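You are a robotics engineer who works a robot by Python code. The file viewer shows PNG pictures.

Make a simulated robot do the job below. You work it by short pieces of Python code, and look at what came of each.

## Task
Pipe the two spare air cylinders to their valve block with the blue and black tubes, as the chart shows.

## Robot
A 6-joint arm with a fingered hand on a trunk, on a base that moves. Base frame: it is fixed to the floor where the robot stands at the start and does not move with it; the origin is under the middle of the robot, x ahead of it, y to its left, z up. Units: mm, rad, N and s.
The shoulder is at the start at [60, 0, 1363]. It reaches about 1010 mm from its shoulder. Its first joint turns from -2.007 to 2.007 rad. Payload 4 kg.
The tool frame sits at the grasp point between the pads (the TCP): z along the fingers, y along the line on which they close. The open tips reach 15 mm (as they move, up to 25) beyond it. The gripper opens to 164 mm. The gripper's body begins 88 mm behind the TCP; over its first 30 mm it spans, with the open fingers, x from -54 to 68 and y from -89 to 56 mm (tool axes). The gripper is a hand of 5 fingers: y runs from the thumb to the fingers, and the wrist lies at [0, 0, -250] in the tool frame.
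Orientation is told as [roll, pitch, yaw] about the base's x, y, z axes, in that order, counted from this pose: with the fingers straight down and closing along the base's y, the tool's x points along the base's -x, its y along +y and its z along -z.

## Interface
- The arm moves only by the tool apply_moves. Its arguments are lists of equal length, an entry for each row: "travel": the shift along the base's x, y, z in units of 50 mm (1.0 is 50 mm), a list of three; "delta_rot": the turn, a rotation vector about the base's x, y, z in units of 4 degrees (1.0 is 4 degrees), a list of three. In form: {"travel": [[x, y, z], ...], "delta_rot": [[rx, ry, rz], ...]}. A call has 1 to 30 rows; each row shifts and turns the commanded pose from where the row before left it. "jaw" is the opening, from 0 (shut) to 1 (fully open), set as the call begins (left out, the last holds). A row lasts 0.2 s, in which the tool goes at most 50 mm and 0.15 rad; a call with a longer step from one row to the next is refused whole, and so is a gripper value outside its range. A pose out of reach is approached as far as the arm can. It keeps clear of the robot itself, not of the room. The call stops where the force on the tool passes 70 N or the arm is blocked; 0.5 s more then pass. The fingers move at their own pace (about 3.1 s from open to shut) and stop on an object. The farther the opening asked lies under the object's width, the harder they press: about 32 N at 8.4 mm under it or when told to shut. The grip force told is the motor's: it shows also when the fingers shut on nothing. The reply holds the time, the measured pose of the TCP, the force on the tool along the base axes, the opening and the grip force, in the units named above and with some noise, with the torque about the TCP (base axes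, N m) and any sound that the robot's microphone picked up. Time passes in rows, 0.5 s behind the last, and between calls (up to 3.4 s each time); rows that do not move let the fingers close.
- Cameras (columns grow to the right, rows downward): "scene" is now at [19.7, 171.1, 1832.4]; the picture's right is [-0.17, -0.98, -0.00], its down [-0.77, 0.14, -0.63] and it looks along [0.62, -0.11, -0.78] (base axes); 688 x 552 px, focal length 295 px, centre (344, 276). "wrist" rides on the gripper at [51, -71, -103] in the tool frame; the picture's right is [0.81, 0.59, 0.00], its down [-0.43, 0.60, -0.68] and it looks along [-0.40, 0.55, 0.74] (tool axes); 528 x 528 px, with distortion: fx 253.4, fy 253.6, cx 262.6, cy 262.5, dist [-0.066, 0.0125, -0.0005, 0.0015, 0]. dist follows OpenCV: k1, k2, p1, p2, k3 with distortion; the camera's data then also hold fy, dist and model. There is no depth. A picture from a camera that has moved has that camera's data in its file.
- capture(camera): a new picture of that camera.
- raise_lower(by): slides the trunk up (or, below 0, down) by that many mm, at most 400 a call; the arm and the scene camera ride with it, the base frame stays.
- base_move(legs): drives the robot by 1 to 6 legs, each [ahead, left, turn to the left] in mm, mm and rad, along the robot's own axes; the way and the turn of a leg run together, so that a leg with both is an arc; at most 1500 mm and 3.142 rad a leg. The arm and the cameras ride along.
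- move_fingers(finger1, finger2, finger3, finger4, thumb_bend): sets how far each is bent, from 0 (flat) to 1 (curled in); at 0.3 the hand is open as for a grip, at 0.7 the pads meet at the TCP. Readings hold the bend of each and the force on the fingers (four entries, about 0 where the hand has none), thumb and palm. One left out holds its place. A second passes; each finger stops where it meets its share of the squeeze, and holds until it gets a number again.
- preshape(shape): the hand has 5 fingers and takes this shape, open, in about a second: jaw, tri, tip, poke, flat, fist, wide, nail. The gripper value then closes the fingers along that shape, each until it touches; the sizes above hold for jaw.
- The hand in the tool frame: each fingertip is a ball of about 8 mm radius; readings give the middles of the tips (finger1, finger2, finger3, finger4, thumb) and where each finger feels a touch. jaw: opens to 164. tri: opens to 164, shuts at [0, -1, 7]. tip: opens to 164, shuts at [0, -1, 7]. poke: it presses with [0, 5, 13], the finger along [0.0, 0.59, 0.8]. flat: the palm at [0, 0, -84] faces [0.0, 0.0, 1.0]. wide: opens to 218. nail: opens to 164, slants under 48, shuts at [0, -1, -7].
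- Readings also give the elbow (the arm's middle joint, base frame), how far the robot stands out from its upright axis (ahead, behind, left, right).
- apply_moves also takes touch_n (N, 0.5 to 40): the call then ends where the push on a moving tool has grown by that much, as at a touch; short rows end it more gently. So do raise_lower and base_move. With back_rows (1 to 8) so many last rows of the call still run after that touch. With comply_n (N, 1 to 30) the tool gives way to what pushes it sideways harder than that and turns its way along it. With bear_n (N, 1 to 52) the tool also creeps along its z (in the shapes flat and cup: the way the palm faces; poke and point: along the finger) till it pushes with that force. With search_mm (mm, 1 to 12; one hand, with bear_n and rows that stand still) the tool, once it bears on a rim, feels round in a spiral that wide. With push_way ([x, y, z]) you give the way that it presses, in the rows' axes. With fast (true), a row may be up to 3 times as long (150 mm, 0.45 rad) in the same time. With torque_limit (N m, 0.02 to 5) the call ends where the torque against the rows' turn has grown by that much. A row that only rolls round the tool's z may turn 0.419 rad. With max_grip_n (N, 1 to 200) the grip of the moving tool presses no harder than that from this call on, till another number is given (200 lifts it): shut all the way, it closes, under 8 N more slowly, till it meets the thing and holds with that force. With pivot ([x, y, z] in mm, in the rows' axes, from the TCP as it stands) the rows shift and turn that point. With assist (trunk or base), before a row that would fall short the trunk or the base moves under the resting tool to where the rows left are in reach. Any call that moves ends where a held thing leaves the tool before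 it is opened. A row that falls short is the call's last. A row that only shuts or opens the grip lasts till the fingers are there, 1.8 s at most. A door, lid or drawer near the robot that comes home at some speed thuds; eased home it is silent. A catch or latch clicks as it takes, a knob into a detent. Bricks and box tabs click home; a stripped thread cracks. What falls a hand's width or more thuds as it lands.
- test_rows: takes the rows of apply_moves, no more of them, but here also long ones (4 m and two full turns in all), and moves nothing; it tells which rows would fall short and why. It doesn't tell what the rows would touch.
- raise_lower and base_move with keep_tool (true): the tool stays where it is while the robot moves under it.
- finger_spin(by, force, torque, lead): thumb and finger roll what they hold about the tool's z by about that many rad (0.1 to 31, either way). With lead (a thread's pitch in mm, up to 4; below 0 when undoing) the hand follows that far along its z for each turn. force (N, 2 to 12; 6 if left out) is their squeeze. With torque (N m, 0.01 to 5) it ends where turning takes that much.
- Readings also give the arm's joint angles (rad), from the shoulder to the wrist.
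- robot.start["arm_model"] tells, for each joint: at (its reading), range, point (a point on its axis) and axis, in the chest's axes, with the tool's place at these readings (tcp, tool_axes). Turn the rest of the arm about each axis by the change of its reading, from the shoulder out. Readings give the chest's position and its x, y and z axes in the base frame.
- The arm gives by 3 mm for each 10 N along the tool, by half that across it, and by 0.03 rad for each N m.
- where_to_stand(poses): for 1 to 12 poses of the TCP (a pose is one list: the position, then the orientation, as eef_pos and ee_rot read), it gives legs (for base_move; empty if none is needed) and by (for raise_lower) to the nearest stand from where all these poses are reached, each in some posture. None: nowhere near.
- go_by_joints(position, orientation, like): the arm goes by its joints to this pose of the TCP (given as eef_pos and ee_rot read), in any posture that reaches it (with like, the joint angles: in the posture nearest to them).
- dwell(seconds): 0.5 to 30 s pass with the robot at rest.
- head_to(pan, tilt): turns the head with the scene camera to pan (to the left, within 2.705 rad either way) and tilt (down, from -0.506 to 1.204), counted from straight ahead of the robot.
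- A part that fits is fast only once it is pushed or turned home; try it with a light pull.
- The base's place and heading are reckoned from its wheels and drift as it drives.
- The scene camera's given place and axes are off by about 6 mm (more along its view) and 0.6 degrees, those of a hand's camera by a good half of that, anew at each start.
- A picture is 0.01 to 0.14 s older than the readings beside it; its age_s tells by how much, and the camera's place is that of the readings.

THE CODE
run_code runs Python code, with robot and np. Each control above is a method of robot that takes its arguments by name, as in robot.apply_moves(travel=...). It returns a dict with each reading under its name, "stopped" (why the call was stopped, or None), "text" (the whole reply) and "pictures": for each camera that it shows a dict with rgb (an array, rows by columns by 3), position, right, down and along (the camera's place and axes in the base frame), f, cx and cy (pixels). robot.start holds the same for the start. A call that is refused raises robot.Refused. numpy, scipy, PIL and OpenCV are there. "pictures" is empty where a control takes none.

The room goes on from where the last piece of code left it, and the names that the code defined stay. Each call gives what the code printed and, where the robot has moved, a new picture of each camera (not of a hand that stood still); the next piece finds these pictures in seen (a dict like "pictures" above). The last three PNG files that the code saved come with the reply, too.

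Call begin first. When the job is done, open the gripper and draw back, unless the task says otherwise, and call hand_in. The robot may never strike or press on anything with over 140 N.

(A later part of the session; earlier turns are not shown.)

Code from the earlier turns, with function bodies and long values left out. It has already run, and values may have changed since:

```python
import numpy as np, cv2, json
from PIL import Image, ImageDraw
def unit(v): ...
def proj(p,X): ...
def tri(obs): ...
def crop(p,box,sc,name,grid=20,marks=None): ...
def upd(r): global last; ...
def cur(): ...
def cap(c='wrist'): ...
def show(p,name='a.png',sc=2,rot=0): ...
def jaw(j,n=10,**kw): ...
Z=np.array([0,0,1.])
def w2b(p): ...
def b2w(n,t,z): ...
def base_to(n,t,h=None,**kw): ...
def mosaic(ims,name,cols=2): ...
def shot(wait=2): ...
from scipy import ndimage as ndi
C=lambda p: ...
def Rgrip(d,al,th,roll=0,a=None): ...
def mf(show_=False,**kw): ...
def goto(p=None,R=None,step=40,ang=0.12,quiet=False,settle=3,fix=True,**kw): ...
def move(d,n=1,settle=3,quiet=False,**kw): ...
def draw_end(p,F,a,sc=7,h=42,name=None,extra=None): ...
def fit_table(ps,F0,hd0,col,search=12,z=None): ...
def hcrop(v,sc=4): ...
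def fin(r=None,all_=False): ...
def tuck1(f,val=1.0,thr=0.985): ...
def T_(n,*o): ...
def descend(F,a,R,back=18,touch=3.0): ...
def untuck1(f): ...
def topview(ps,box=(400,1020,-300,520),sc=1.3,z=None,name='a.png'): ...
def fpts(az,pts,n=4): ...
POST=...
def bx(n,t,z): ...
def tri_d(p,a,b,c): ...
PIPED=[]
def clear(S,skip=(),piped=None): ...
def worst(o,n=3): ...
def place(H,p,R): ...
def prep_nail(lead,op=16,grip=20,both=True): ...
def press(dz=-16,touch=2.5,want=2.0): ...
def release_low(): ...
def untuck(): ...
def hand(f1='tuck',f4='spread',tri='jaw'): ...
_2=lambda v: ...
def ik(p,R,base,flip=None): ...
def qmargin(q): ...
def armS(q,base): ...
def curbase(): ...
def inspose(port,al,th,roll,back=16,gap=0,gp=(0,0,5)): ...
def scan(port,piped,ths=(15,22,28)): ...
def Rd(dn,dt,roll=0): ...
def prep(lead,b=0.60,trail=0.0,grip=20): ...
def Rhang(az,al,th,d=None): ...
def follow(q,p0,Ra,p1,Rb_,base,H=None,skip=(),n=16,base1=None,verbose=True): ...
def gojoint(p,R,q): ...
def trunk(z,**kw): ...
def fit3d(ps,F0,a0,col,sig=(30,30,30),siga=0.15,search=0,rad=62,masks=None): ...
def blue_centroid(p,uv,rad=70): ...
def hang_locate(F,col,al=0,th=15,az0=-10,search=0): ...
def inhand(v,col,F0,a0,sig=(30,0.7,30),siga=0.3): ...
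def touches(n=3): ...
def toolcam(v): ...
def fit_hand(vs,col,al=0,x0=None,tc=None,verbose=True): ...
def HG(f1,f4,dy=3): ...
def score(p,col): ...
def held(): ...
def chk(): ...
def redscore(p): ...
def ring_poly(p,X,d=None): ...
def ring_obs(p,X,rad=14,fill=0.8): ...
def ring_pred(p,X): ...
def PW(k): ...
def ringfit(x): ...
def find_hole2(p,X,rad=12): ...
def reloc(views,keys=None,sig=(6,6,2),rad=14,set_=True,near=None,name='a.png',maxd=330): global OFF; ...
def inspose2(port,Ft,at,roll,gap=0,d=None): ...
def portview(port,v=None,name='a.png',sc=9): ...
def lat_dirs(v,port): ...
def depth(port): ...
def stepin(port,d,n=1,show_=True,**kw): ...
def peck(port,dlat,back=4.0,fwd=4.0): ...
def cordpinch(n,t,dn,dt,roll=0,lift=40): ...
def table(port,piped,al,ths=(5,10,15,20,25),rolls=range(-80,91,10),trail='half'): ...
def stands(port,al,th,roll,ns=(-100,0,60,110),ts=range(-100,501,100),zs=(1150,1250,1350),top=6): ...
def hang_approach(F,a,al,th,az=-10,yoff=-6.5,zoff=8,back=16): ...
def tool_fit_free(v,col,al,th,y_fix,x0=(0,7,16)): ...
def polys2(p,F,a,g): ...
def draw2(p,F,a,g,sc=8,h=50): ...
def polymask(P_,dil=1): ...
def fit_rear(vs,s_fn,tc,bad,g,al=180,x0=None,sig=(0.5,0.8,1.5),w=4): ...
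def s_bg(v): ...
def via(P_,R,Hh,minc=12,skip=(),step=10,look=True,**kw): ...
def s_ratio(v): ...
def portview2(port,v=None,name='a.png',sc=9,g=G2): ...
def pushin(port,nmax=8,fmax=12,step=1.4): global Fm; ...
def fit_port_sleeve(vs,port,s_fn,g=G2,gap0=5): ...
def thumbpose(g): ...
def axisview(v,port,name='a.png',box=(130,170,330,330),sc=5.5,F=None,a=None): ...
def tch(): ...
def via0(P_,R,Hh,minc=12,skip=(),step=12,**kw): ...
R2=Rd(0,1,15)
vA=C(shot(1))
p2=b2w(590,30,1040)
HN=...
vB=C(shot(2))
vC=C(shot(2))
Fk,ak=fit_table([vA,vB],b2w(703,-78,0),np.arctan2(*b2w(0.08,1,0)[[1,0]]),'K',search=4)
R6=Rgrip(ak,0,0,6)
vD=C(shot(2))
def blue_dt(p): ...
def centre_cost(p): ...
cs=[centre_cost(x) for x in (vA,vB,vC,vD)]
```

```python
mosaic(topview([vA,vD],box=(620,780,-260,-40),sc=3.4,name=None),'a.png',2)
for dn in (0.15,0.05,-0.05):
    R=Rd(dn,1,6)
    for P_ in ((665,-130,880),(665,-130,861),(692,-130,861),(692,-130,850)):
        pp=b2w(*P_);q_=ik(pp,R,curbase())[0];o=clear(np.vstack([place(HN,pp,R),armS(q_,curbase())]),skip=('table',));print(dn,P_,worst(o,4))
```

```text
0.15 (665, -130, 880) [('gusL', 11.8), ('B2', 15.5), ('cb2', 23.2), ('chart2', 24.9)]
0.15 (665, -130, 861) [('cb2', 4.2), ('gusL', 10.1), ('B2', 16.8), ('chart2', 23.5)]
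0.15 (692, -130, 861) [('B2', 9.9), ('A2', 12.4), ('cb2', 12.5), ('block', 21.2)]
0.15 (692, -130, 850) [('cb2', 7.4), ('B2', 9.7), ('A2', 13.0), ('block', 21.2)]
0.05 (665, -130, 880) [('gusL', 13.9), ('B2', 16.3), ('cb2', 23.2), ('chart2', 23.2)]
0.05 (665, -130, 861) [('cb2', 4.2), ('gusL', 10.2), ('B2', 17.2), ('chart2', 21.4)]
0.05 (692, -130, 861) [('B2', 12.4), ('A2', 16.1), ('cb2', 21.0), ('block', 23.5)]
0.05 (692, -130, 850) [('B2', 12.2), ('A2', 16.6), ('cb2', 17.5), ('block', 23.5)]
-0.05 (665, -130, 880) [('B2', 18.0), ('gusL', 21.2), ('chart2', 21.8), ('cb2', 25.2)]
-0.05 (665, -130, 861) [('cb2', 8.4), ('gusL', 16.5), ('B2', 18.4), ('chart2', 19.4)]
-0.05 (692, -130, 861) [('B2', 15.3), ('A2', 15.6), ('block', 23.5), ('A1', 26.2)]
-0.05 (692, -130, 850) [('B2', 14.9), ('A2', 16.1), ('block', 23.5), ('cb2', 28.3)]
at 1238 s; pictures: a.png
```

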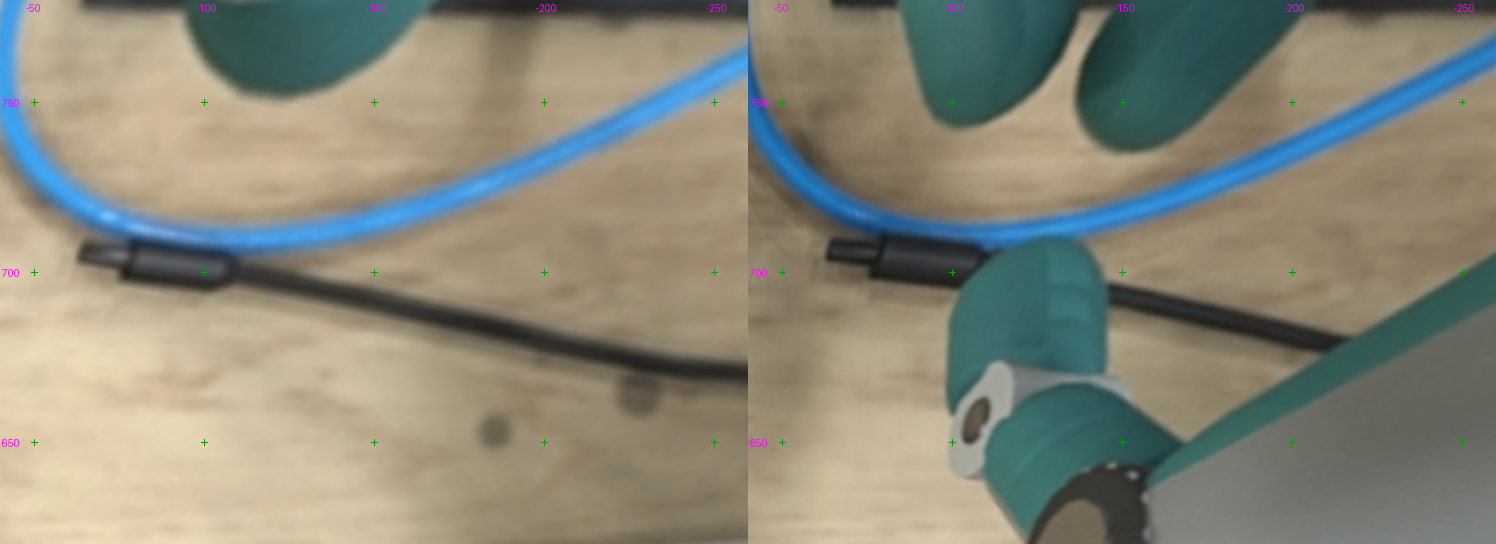

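```python
R=Rd(0.04,1,6);jaw(16/164,6,max_grip_n=5)
via0(b2w(672,-125,900),R,HN,minc=8,skip=('table',))
via0(b2w(674,-133,862),R,HN,minc=4,skip=('table',),step=8,touch_n=3)
va=C(shot(1))
via0(b2w(696,-135,861),R,HN,minc=4,skip=('table',),step=5,touch_n=3)
vb=C(shot(2))
mosaic([crop(x,(130,130,400,400),2.9,None,20,proj(x,b2w(696,-135,853))) for x in (va,vb)],'a.png',2)
```

```text
q [ 0.61  1.03  0.    1.3   0.09  0.73 -0.64] margin 0.68 jump 0.02 [('B2', 23.5), ('gusL', 27.2), ('A2', 36.1)]
  q [ 0.62  1.12  0.    1.23  0.09  0.71 -0.65] margin 0.68 jump 0.01 [('cb2', 8.6), ('B2', 10.9), ('gusL', 16.0)]
  q [ 0.6   1.17  0.    1.12  0.08  0.76 -0.63] margin 0.65 jump 0.01 [('B2', 7.7), ('cb2', 8.5), ('A2', 10.4)]
at 1248 s; pictures: scene, wrist, a.png
```

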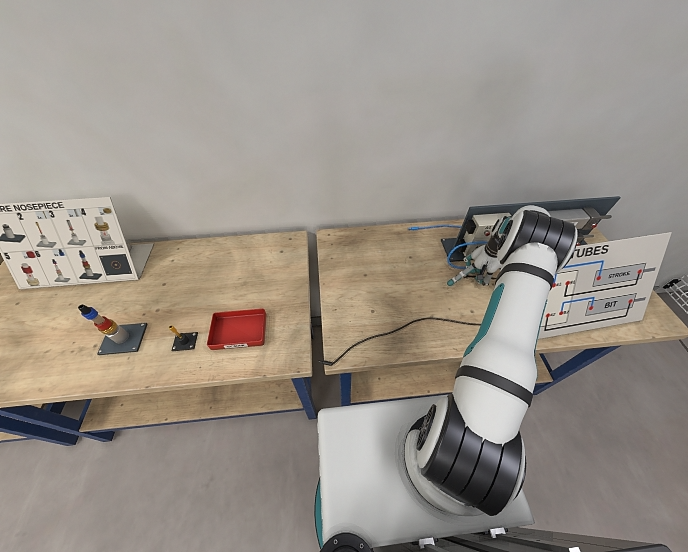

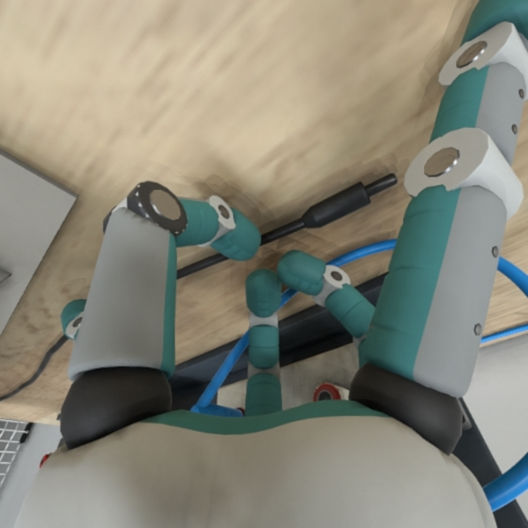

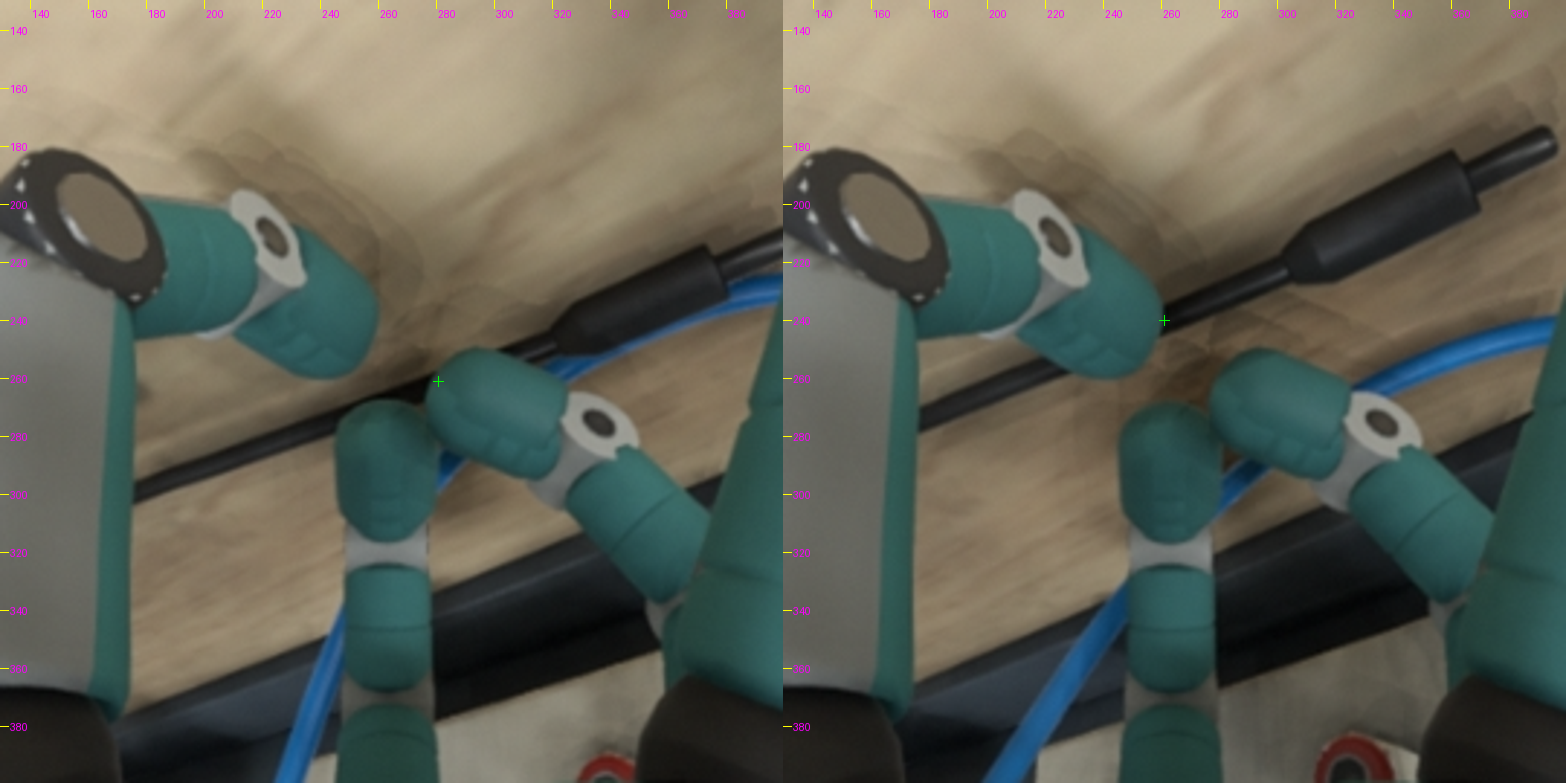

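```python
r=move(-Z*14,7,settle=0,touch_n=2.5,quiet=True);print('touch at',w2b(r['eef_pos']),r['stopped'])
jaw(0,10,max_grip_n=5);fin()
move(Z*16,2,quiet=True);va=C(shot(1))
via0(b2w(675,-95,885),R,HN,minc=4,skip=('table',),step=6);vb=C(shot(1))
mosaic([crop(x,(130,130,400,400),2.9,None,20) for x in (va,vb)],'a.png',2)
```

```text
touch at [ 697.04 -135.76  852.3 ] stopped in row 7: the force on the tool changed by as much as was asked; the commanded pose now lies on the row's line, as far along as the tool got
t 1252.5 bend [0.11, 0.74, 0.74, 0.12, 0.65] ff [3.0, 0.0, 0.0, 3.4, 0.1, 0.1] tips [[6.1, 7.1, -5.8], [-4.2, 5.7, -6.1], [-0.8, -8.4, -4.7]] ['touch: [[106.0, -34.5, 1.3], -, -, [-104.8, -35.5, 2.1], -]'] F [-0.6 -0.   4. ] 
  q [ 0.56  1.02  0.    1.35  0.08  0.68 -0.6 ] margin 0.65 jump 0.02 [('B2', 6.5), ('A2', 8.5), ('block', 19.3)]
at 1257 s; pictures: scene, wrist, a.png
```

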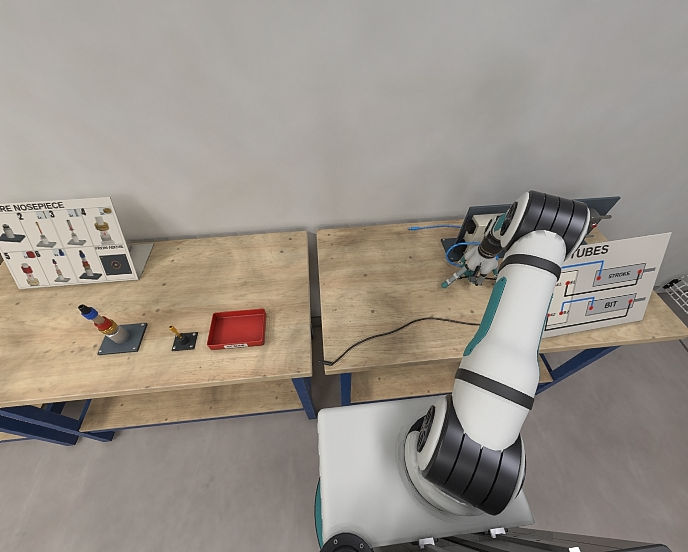

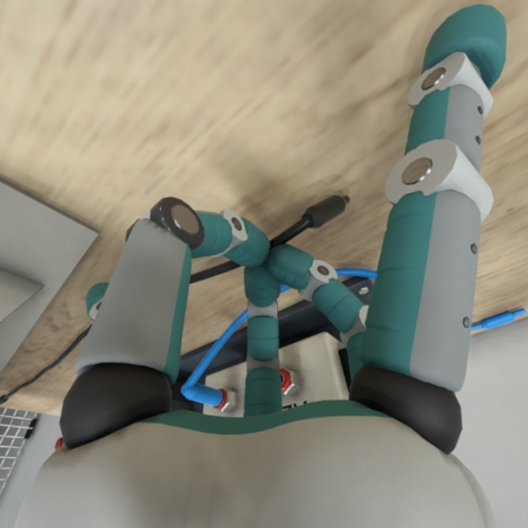

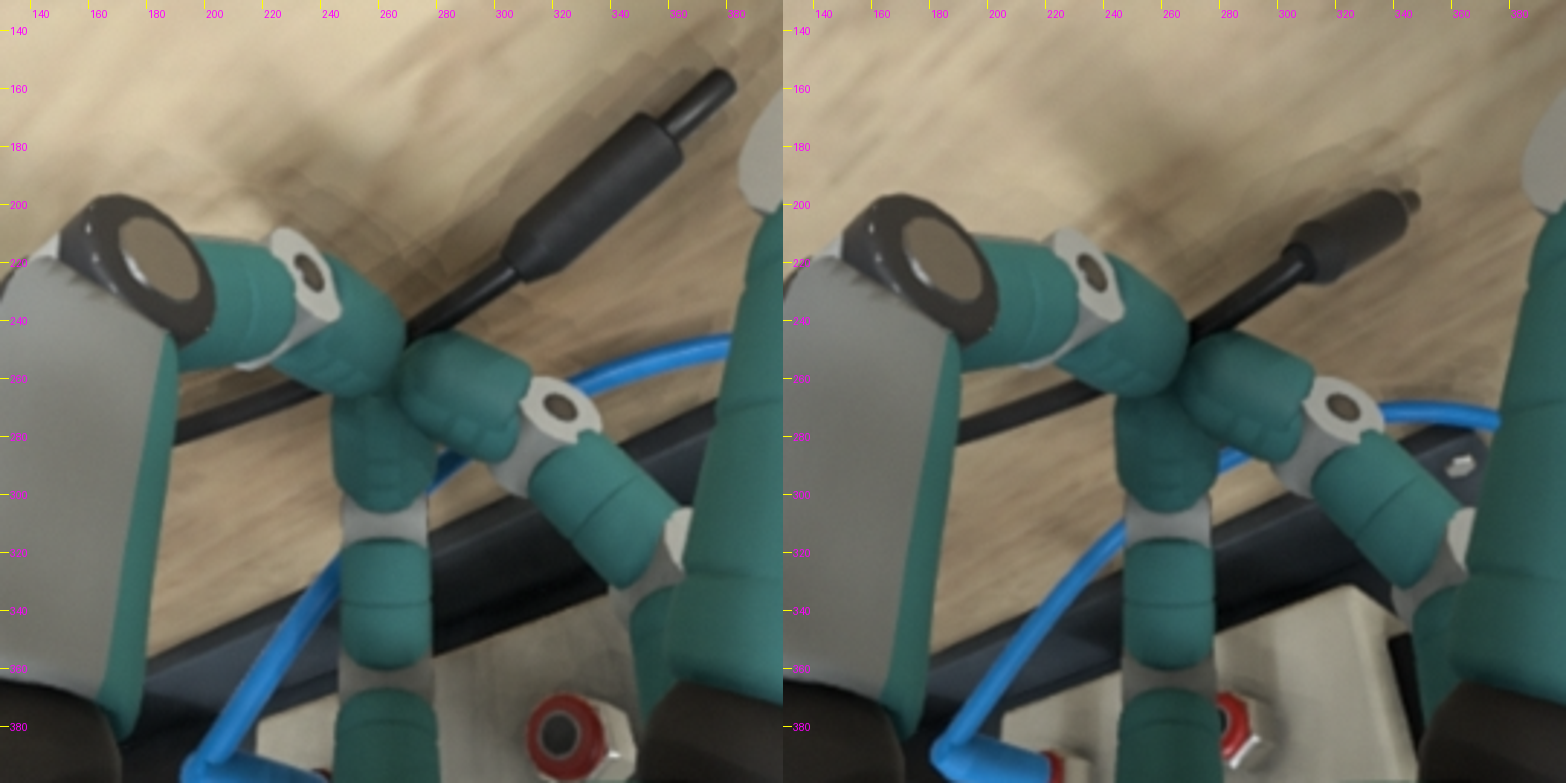

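```python
R=Rd(0,1,0)
via0(b2w(665,-20,915),R,HN,minc=8,skip=('table',),step=10)
via0(b2w(665,180,920),R,HN,step=15);va=cap('scene')
via0(b2w(650,350,925),Rd(-0.3,1,0),HN,step=15);vb=cap('scene')
mosaic([crop(x,(250,190,688,400),3.2,None,0) for x in (va,vb)],'a.png',1)
```

```text
q [ 0.45  0.91  0.    1.48 -0.    0.75 -0.46] margin 0.66 jump 0.01 [('A2', 28.1), ('cb2', 32.1), ('A1', 37.8)]
  q [ 0.11  0.78  0.    1.72  0.    0.64 -0.12] margin 0.67 jump 0.03 [('sol1', 59.8), ('sol2', 61.4), ('block', 63.4)]
  q [-0.2   0.75  0.    1.77  0.    0.63 -0.11] margin 0.78 jump 0.02 [('bench2', 57.5), ('table', 71.5), ('sol2', 193.4)]
at 1270 s; pictures: scene, wrist, a.png
```

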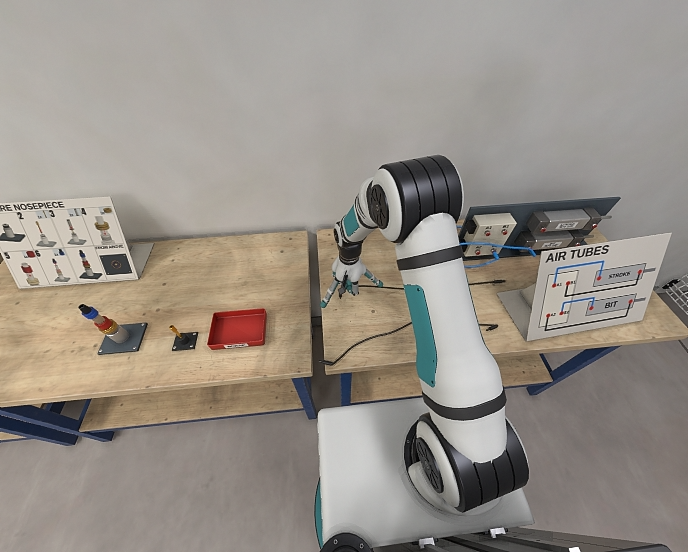

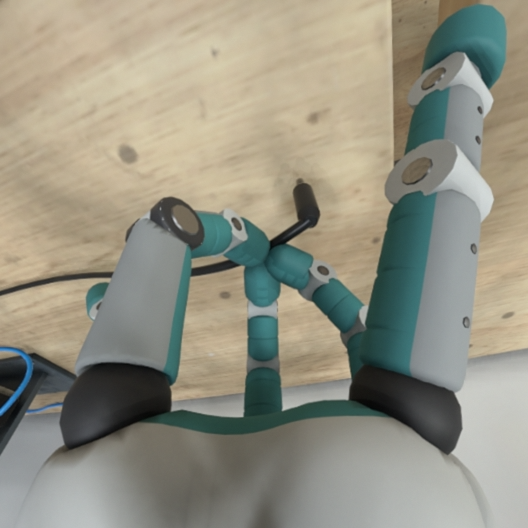

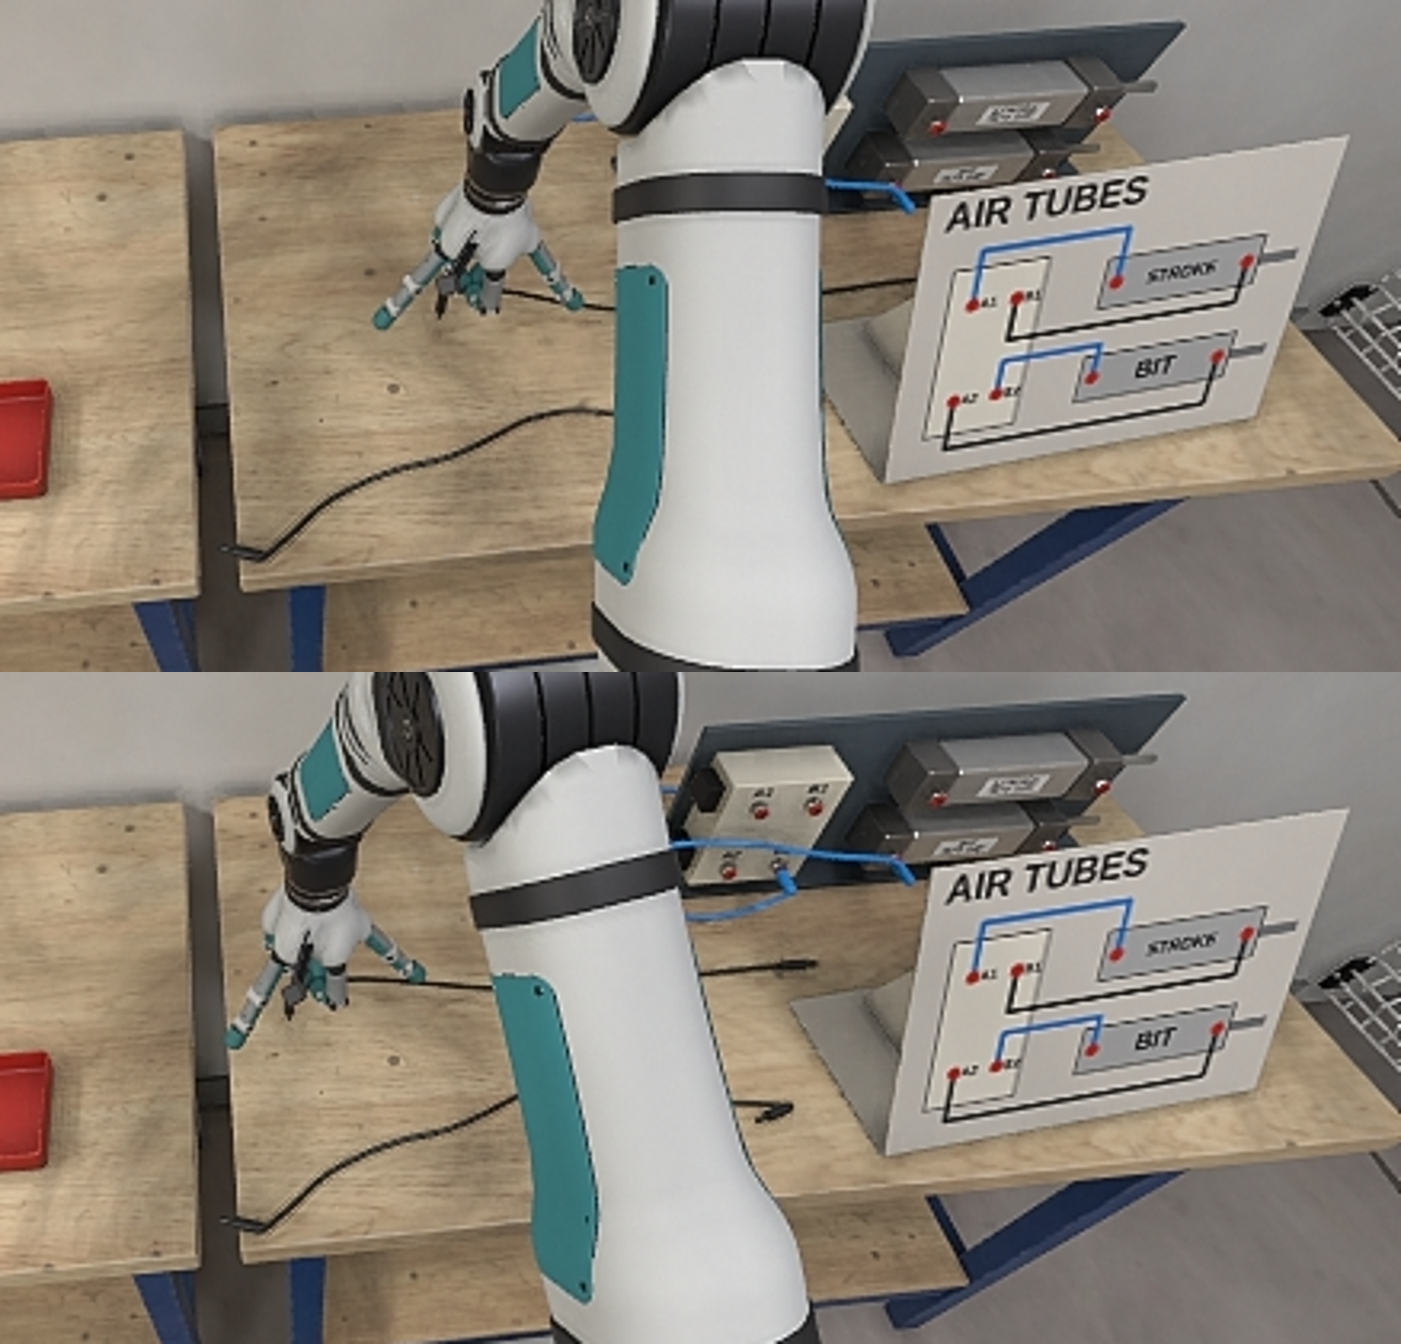

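```python
via0(b2w(650,400,1020),Rd(-0.2,1,0),HN,step=15)
via0(b2w(640,560,1040),Rd(-0.2,1,0),HN,step=15);va=cap('scene')
base_to(-65,300,keep_tool=True)
via0(b2w(480,480,1030),Rd(-0.7,1,0),HN,step=15)
via0(b2w(390,350,980),Rd(-1,0.4,0),HN,step=15)
via0(b2w(385,310,900),Rd(-1,0.15,0),HN,step=15);vb=cap('scene')
mosaic([crop(x,(250,190,688,400),3.2,None,0) for x in (va,vb)],'a.png',1)
```

```text
q [-0.29  0.59  0.    1.74  0.    0.82  0.08] margin 0.6 jump 0.01 [('bench2', 56.5), ('table', 73.0), ('wall', 309.2)]
  q [-0.55  0.69  0.    1.51  0.    0.94  0.34] margin 0.47 jump 0.02 [('bench2', 131.8), ('table', 169.4), ('wall', 313.6)]
base (array([-72.49, 308.34]), 0.099) None tcp [ 641.02  558.08 1040.2 ]
  q [-0.36  0.5   0.    1.85  0.    0.79 -0.27] margin 0.26 jump 0.08 [('bench2', 139.5), ('table', 179.8), ('wall', 321.6)]
  q [-0.12  0.37  0.    2.25  0.    0.52 -1.08] margin 0.32 jump 0.06 [('bench2', 129.4), ('table', 129.7), ('chart2', 441.8)]
  q [-0.03  0.59  0.    2.23  0.    0.33 -1.41] margin 0.32 jump 0.02 [('table', 51.1), ('bench2', 142.6), ('plate', 416.7)]
at 1292 s; pictures: scene, wrist, a.png
```

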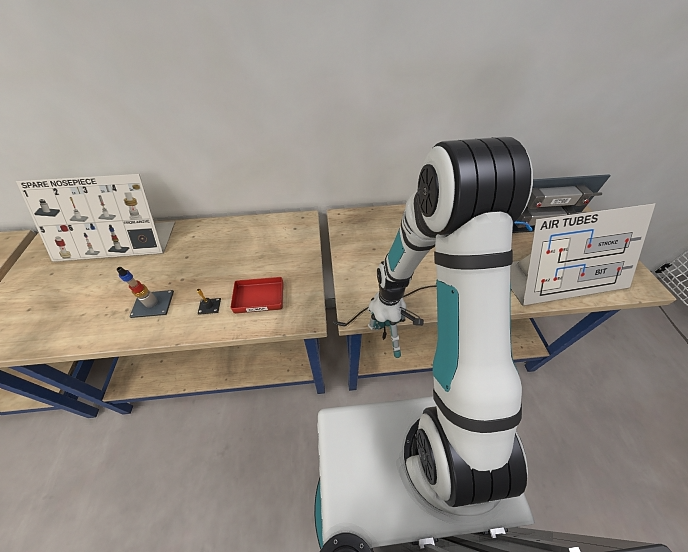

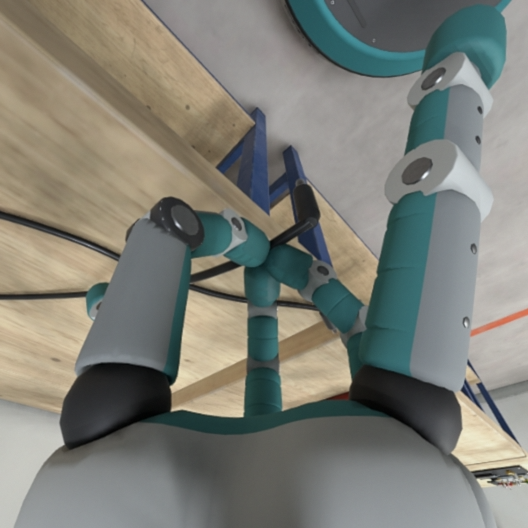

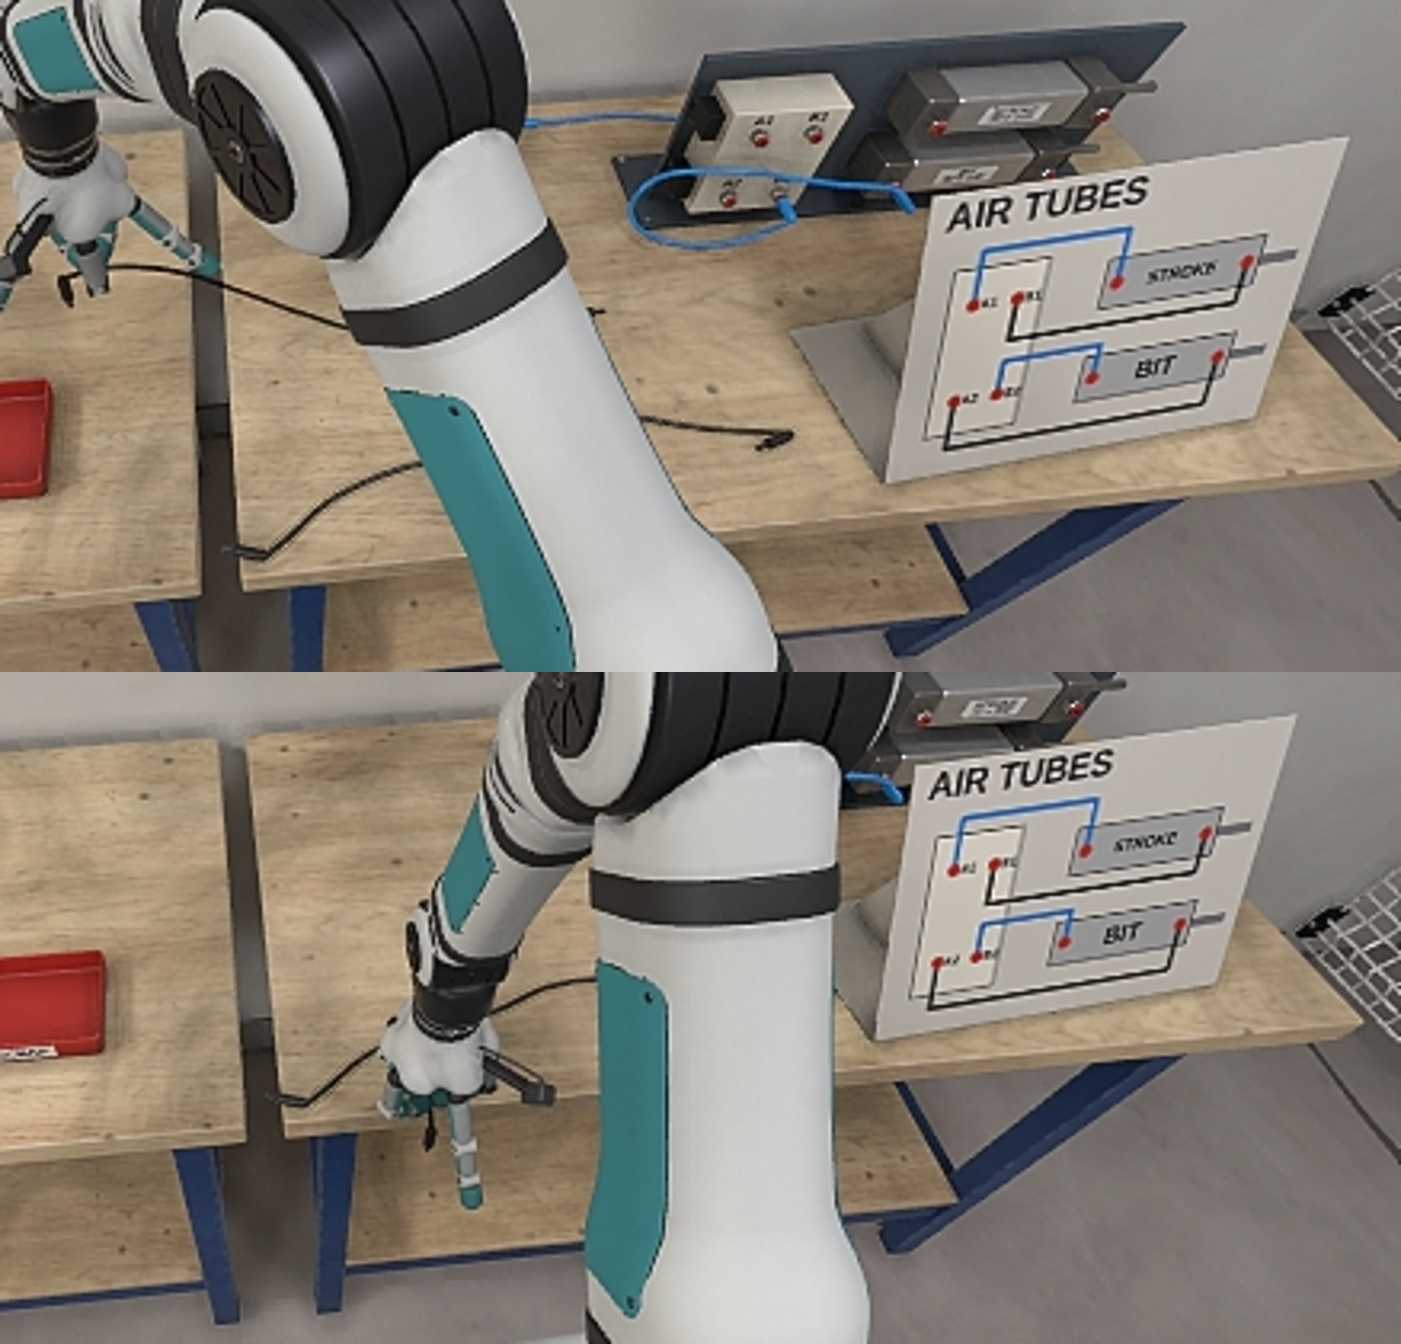

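```python
R=Rd(-1,0.15,0)
goto(b2w(388,310,865),R,step=8,touch_n=3)
jaw(40/164,8);va=C(shot(2))
move(Z*70,4,quiet=True);vb=C(shot(2))
goto(b2w(420,270,950),R,quiet=True);vc=C(shot(2))
mosaic([crop(x,(100,60,430,390),1.6,None) for x in (va,vb,vc)],'a.png',3)
```

```text
pos(b) [389.4 308.5 867.2] F(b) [-0.1 -0.4 -0.3] T [0.   0.01 0.02] stop None q [-0.02  0.68  0.    2.19 -0.01  0.27 -1.4 ]
at 1301 s; pictures: scene, wrist, a.png
```

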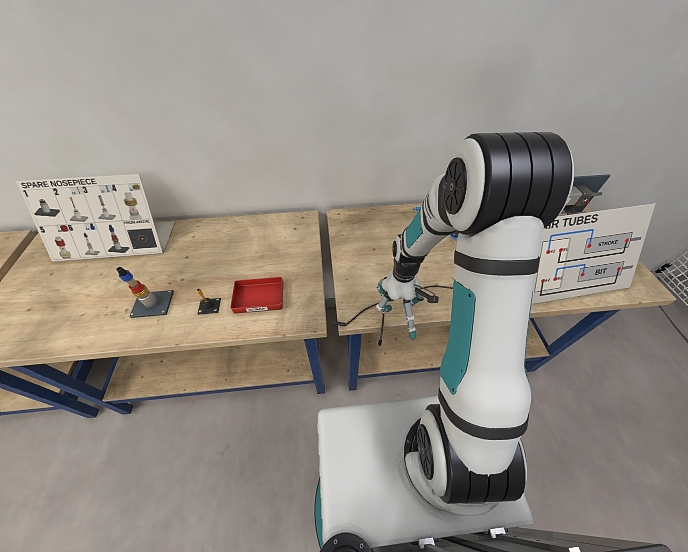

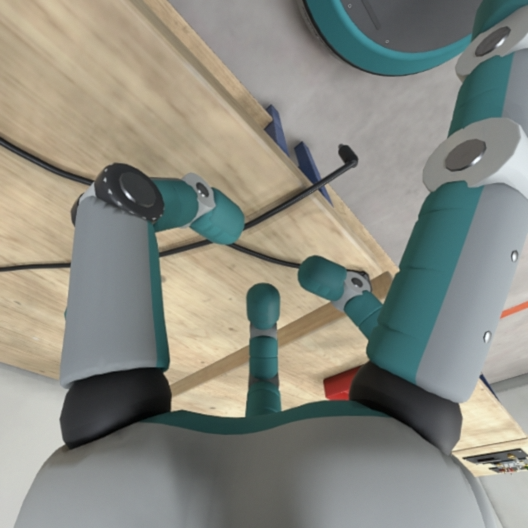

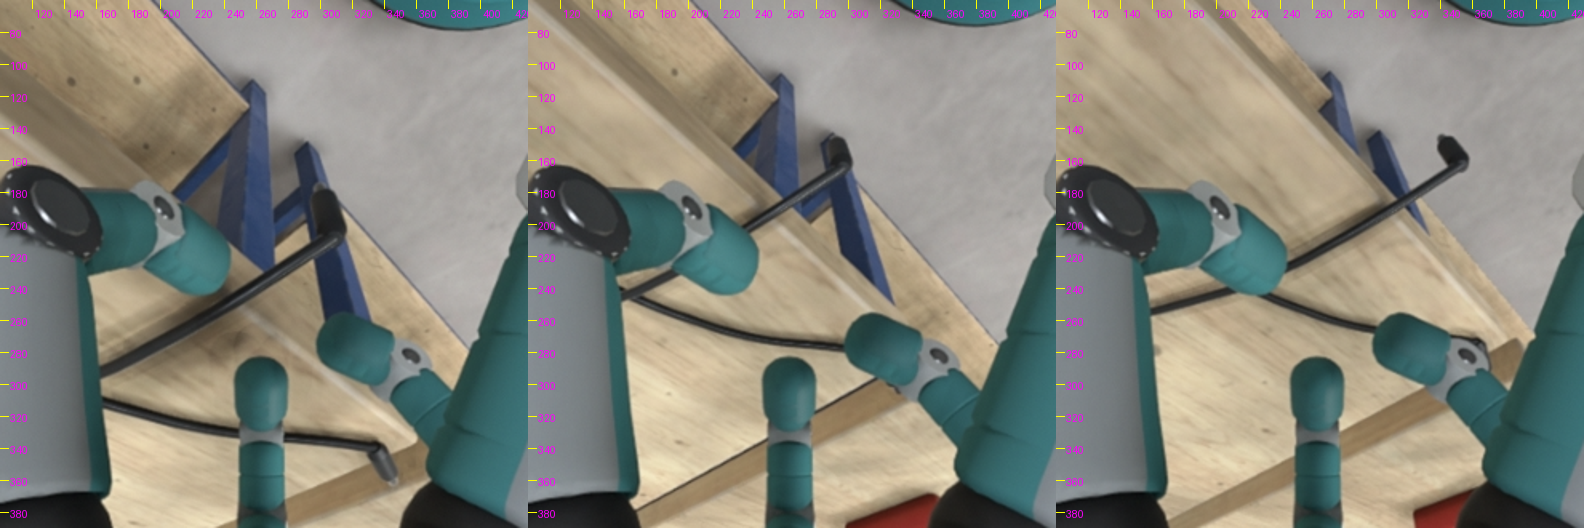

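```python
X,e=tri([(va,(313,201)),(vb,(298,162)),(vc,(353,160))]);print(w2b(X),e)
Fh=X-Z*33
table('A2',PIPED,0,ths=(10,15,20,25,30),rolls=range(0,91,10));table('Br',PIPED+['A2'],0,ths=(10,15,20,25),rolls=range(-90,31,10));table('Br',PIPED+['A2'],180,ths=(10,15,20,25),rolls=range(-90,31,10))
stands('A2',0,20,50,ts=range(0,501,100),ns=(0,60,100),top=6)
```

```text
[359.66 323.73 828.3 ] [2.7, 1.0, 1.3]
A2 ['B2', 'Bc'] al 0 rolls [0, 10, 20, 30, 40, 50, 60, 70, 80, 90]
10 blo:-10 blo:-10  A1:-10   A1:-7   blo:2   blo:2   blo:2   blo:2   blo:4 tab:-15
15   A1:-7  blo:-1   A1:-2   A1:-1   blo:6   blo:7   blo:7   blo:7   tab:7 tab:-15
20   A1:-5   blo:8    A1:4    A1:4  blo:11  blo:11  blo:11  blo:11   tab:8 tab:-15
25    A1:2  blo:11   A1:10   A1:10  blo:11  blo:11  blo:11  blo:11   tab:8 tab:-15
30  cha:-2  blo:11  blo:11  blo:11  blo:11  blo:11  blo:11  blo:11   tab:8 tab:-15
Br ['B2', 'Bc', 'A2'] al 0 rolls [-90, -80, -70, -60, -50, -40, -30, -20, -10, 0, 10, 20, 30]
10   cyl:7  rod:-2  rod:-2   rod:6   cyl:8  cyl:-4  cyl:-2 cyl:-10  Sr:-15 cyl:-22 cyl:-23 cyl:-23 cyl:-17
15   cyl:9   rod:8   rod:8  cyl:10  cyl:10  cyl:-1   cyl:1  cha:-2  Sr:-14 cyl:-13 cyl:-13 cyl:-13 cyl:-13
20  cyl:11  cyl:11  cyl:11  cyl:11  cyl:11   cyl:6  cha:-4 cha:-21 cha:-16 cha:-12 cha:-11 cha:-13 cha:-24
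25  cyl:11  cyl:11  cyl:11  cyl:11  cyl:11  cyl:11 cha:-14 cha:-38 cha:-35 cha:-31 cha:-30 cha:-28 cha:-44
Br ['B2', 'Bc', 'A2'] al 180 rolls [-90, -80, -70, -60, -50, -40, -30, -20, -10, 0, 10, 20, 30]
10 tab:-15   tab:4   cyl:6   cyl:7   cyl:5   cyl:3   Sr:-7  Sr:-10   Sr:-4 cyl:-10  Sr:-15 cyl:-10 cyl:-10
15 tab:-15   tab:3   cyl:9   cyl:9   cyl:9    Sr:8   Sr:-1  cha:-2   cyl:3   Sr:-7  Sr:-14  cyl:-1  cha:-2
20 tab:-15   tab:1  cyl:11  cyl:11  cyl:11  cyl:11  cha:-4 cha:-21 cha:-16 cha:-12 cha:-11 cha:-13 cha:-24
25 cb1:-15   tab:0  cyl:11  cyl:11  cyl:11  cyl:11 cha:-14 cha:-38 cha:-35 cha:-31 cha:-30 cha:-28 cha:-44
(135.8, 0, 0, 1150, 0.51, [-0.09, 0.84, 0.0, 1.58, -1.32, 0.88, 2.49])
(135.8, 0, 0, 1150, 0.53, [-0.09, 0.84, 0.0, 1.58, 1.82, -0.88, -0.65])
(135.8, 0, 0, 1250, 0.56, [-0.09, 1.05, 0.0, 1.5, 1.72, -0.86, -0.49])
(135.8, 0, 0, 1350, 0.57, [-0.09, 1.29, 0.0, 1.33, 1.65, -0.85, -0.39])
(135.8, 0, 100, 1150, 0.54, [0.08, 0.84, 0.0, 1.58, -1.43, 0.77, 2.46])
(135.8, 0, 100, 1150, 0.64, [0.08, 0.84, 0.0, 1.58, 1.71, -0.77, -0.68])
at 1301 s; pictures: none, as the robot has not moved
```

```python
def go_hang(Fh,al,th,col,az=-10,dn=-700,dt=-70,search=8,tz=1100):
    Fb=w2b(Fh)
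    p,R=cur();goto(p+Z*(1040-p[2]),R,quiet=True)
    base_to(Fb[0]+dn,Fb[1]+dt);trunk(tz)
    lead,trail=('finger1','finger4') if al==0 else ('finger4','finger1')
    prep(lead,trail=0.45);tuck1(trail,0.45);mf(finger2=.69,finger3=.69,thumb_bend=.6);fin(all_=True)
    R=Rhang(az,al,th);p=Fh+Z*45-unit(R[:,2]*[1,1,0])*90
    q=[x for x in ik(p,R,curbase()) if x[5]<0][0];print(q,qmargin(q),'from',w2b(cur()[0]))
    assert qmargin(q)>0.03
    gojoint(p,R,q)
    F,a,vs=hang_locate(Fh,col,al=al,th=th,az0=az,search=search)
    mosaic([draw_end(v,F,a,5,50) for v in vs],'a.png',3)
    return F,a,vs
F,a,vs=go_hang(Fh+Z*5,0,17,'K',search=12)
```

```text
base (array([-340.34,  249.47]), 0.104) None tcp [ 149.98  214.86 1038.4 ]
t 1321.2 bend [1.0, 0.6, 0.6, 0.45, 0.6] ff [0.0, 0.0, 0.1, 0.1, 0.0, 0.0] tips [[-19.6, 7.1, -46.5], [16.9, 23.3, 7.4], [-16.5, 23.7, 7.3], [-55.2, -18.3, 5.7], [-0.3, -28.9, 6.5]] [] F [ 0.3  0.4 -0.2] 
t 1323.4 bend [1.0, 0.66, 0.67, 0.45, 0.6] ff [0.0, 0.1, 0.1, 0.1, 0.1, 0.0] tips [[-19.6, 7.1, -46.5], [8.5, 11.2, 8.2], [-8.2, 11.3, 8.3], [-55.2, -18.3, 5.7], [-0.3, -28.9, 6.5]] [] F [ 0.3 -0.2 -0. ] 
[-0.41  0.8   0.    2.29  0.58 -1.22 -1.6 ] 0.1889122586315548 from [149.43 215.32 893.6 ]
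pos(b) [271.1 338.2 846.1] F(b) [-0.1 -0.1 -0.1] T [ 0.04 -0.01  0.  ] stop None q [-0.4   0.79  0.    2.29  0.58 -1.22 -1.6 ]
hang F [357.65 319.64 809.76] [-0.01  0.   -1.  ]
at 1337 s; pictures: scene, wrist, a.png
```

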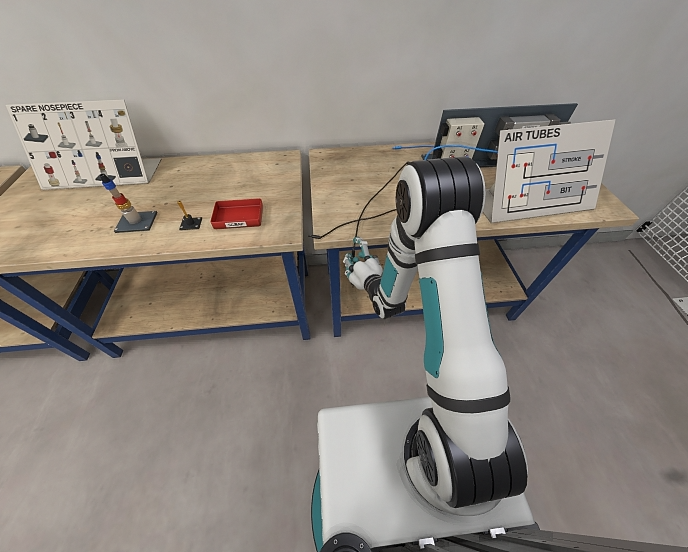

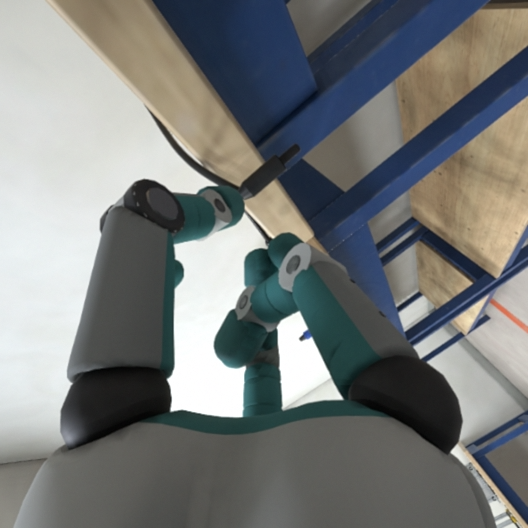

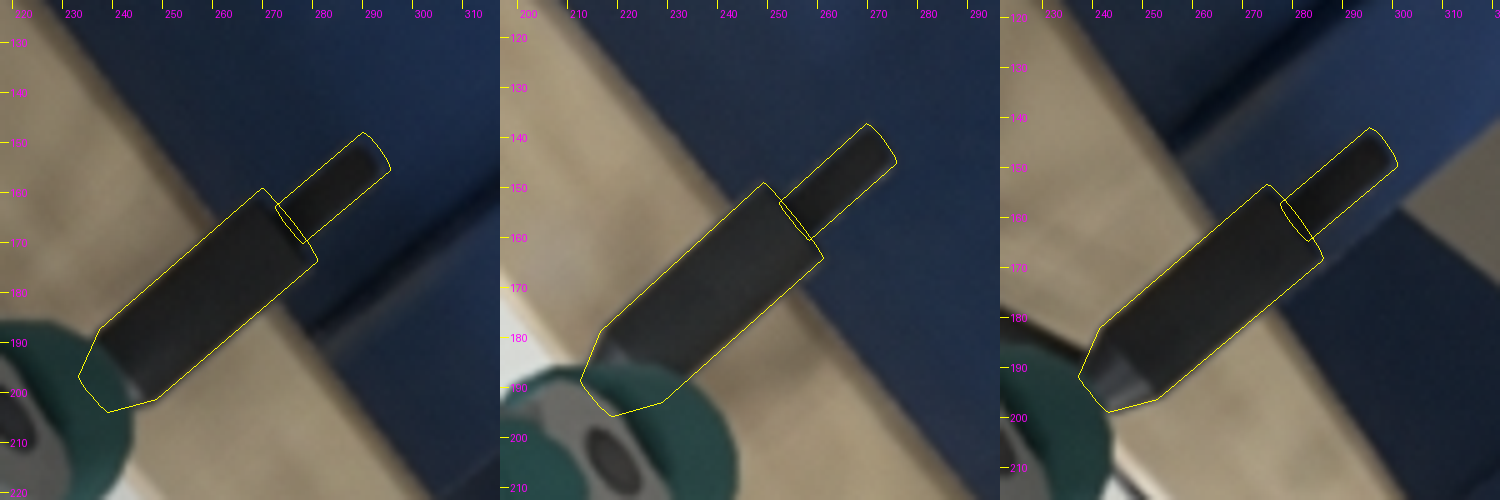

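```python
v,R,tgt=hang_approach(F,a,0,17,yoff=-6.0,zoff=9.0,back=17)
fin()
Ft_,at_,x=tool_fit_free(v,'K',0,17,-5.0);print('z,al,s',x.round(1))
mosaic([draw_end(v,F,a,7,50),draw_end(toolcam(v),Ft_,at_,7,50)],'a.png',2)
```

```text
t 1338.8 bend [1.0, 0.68, 0.69, 0.45, 0.6] ff [0.0, 0.1, 0.1, 0.0, 0.0, 0.1] tips [[6.2, 9.1, 7.2], [-6.9, 7.5, 7.5], [-0.3, -28.9, 6.5]] [] F [-0.2  0.1 -0.1] 
t 1345.4 bend [1.0, 0.68, 0.69, 0.45, 0.6] ff [0.0, 0.1, 0.0, 0.1, 0.0, 0.0] tips [[6.2, 9.1, 7.2], [-6.9, 7.5, 7.5], [-0.3, -28.9, 6.5]] [] F [-0.2  0.   0.2] 
z,al,s [ 9.4  1.7 17.9]
at 1345 s; pictures: scene, wrist, a.png
```

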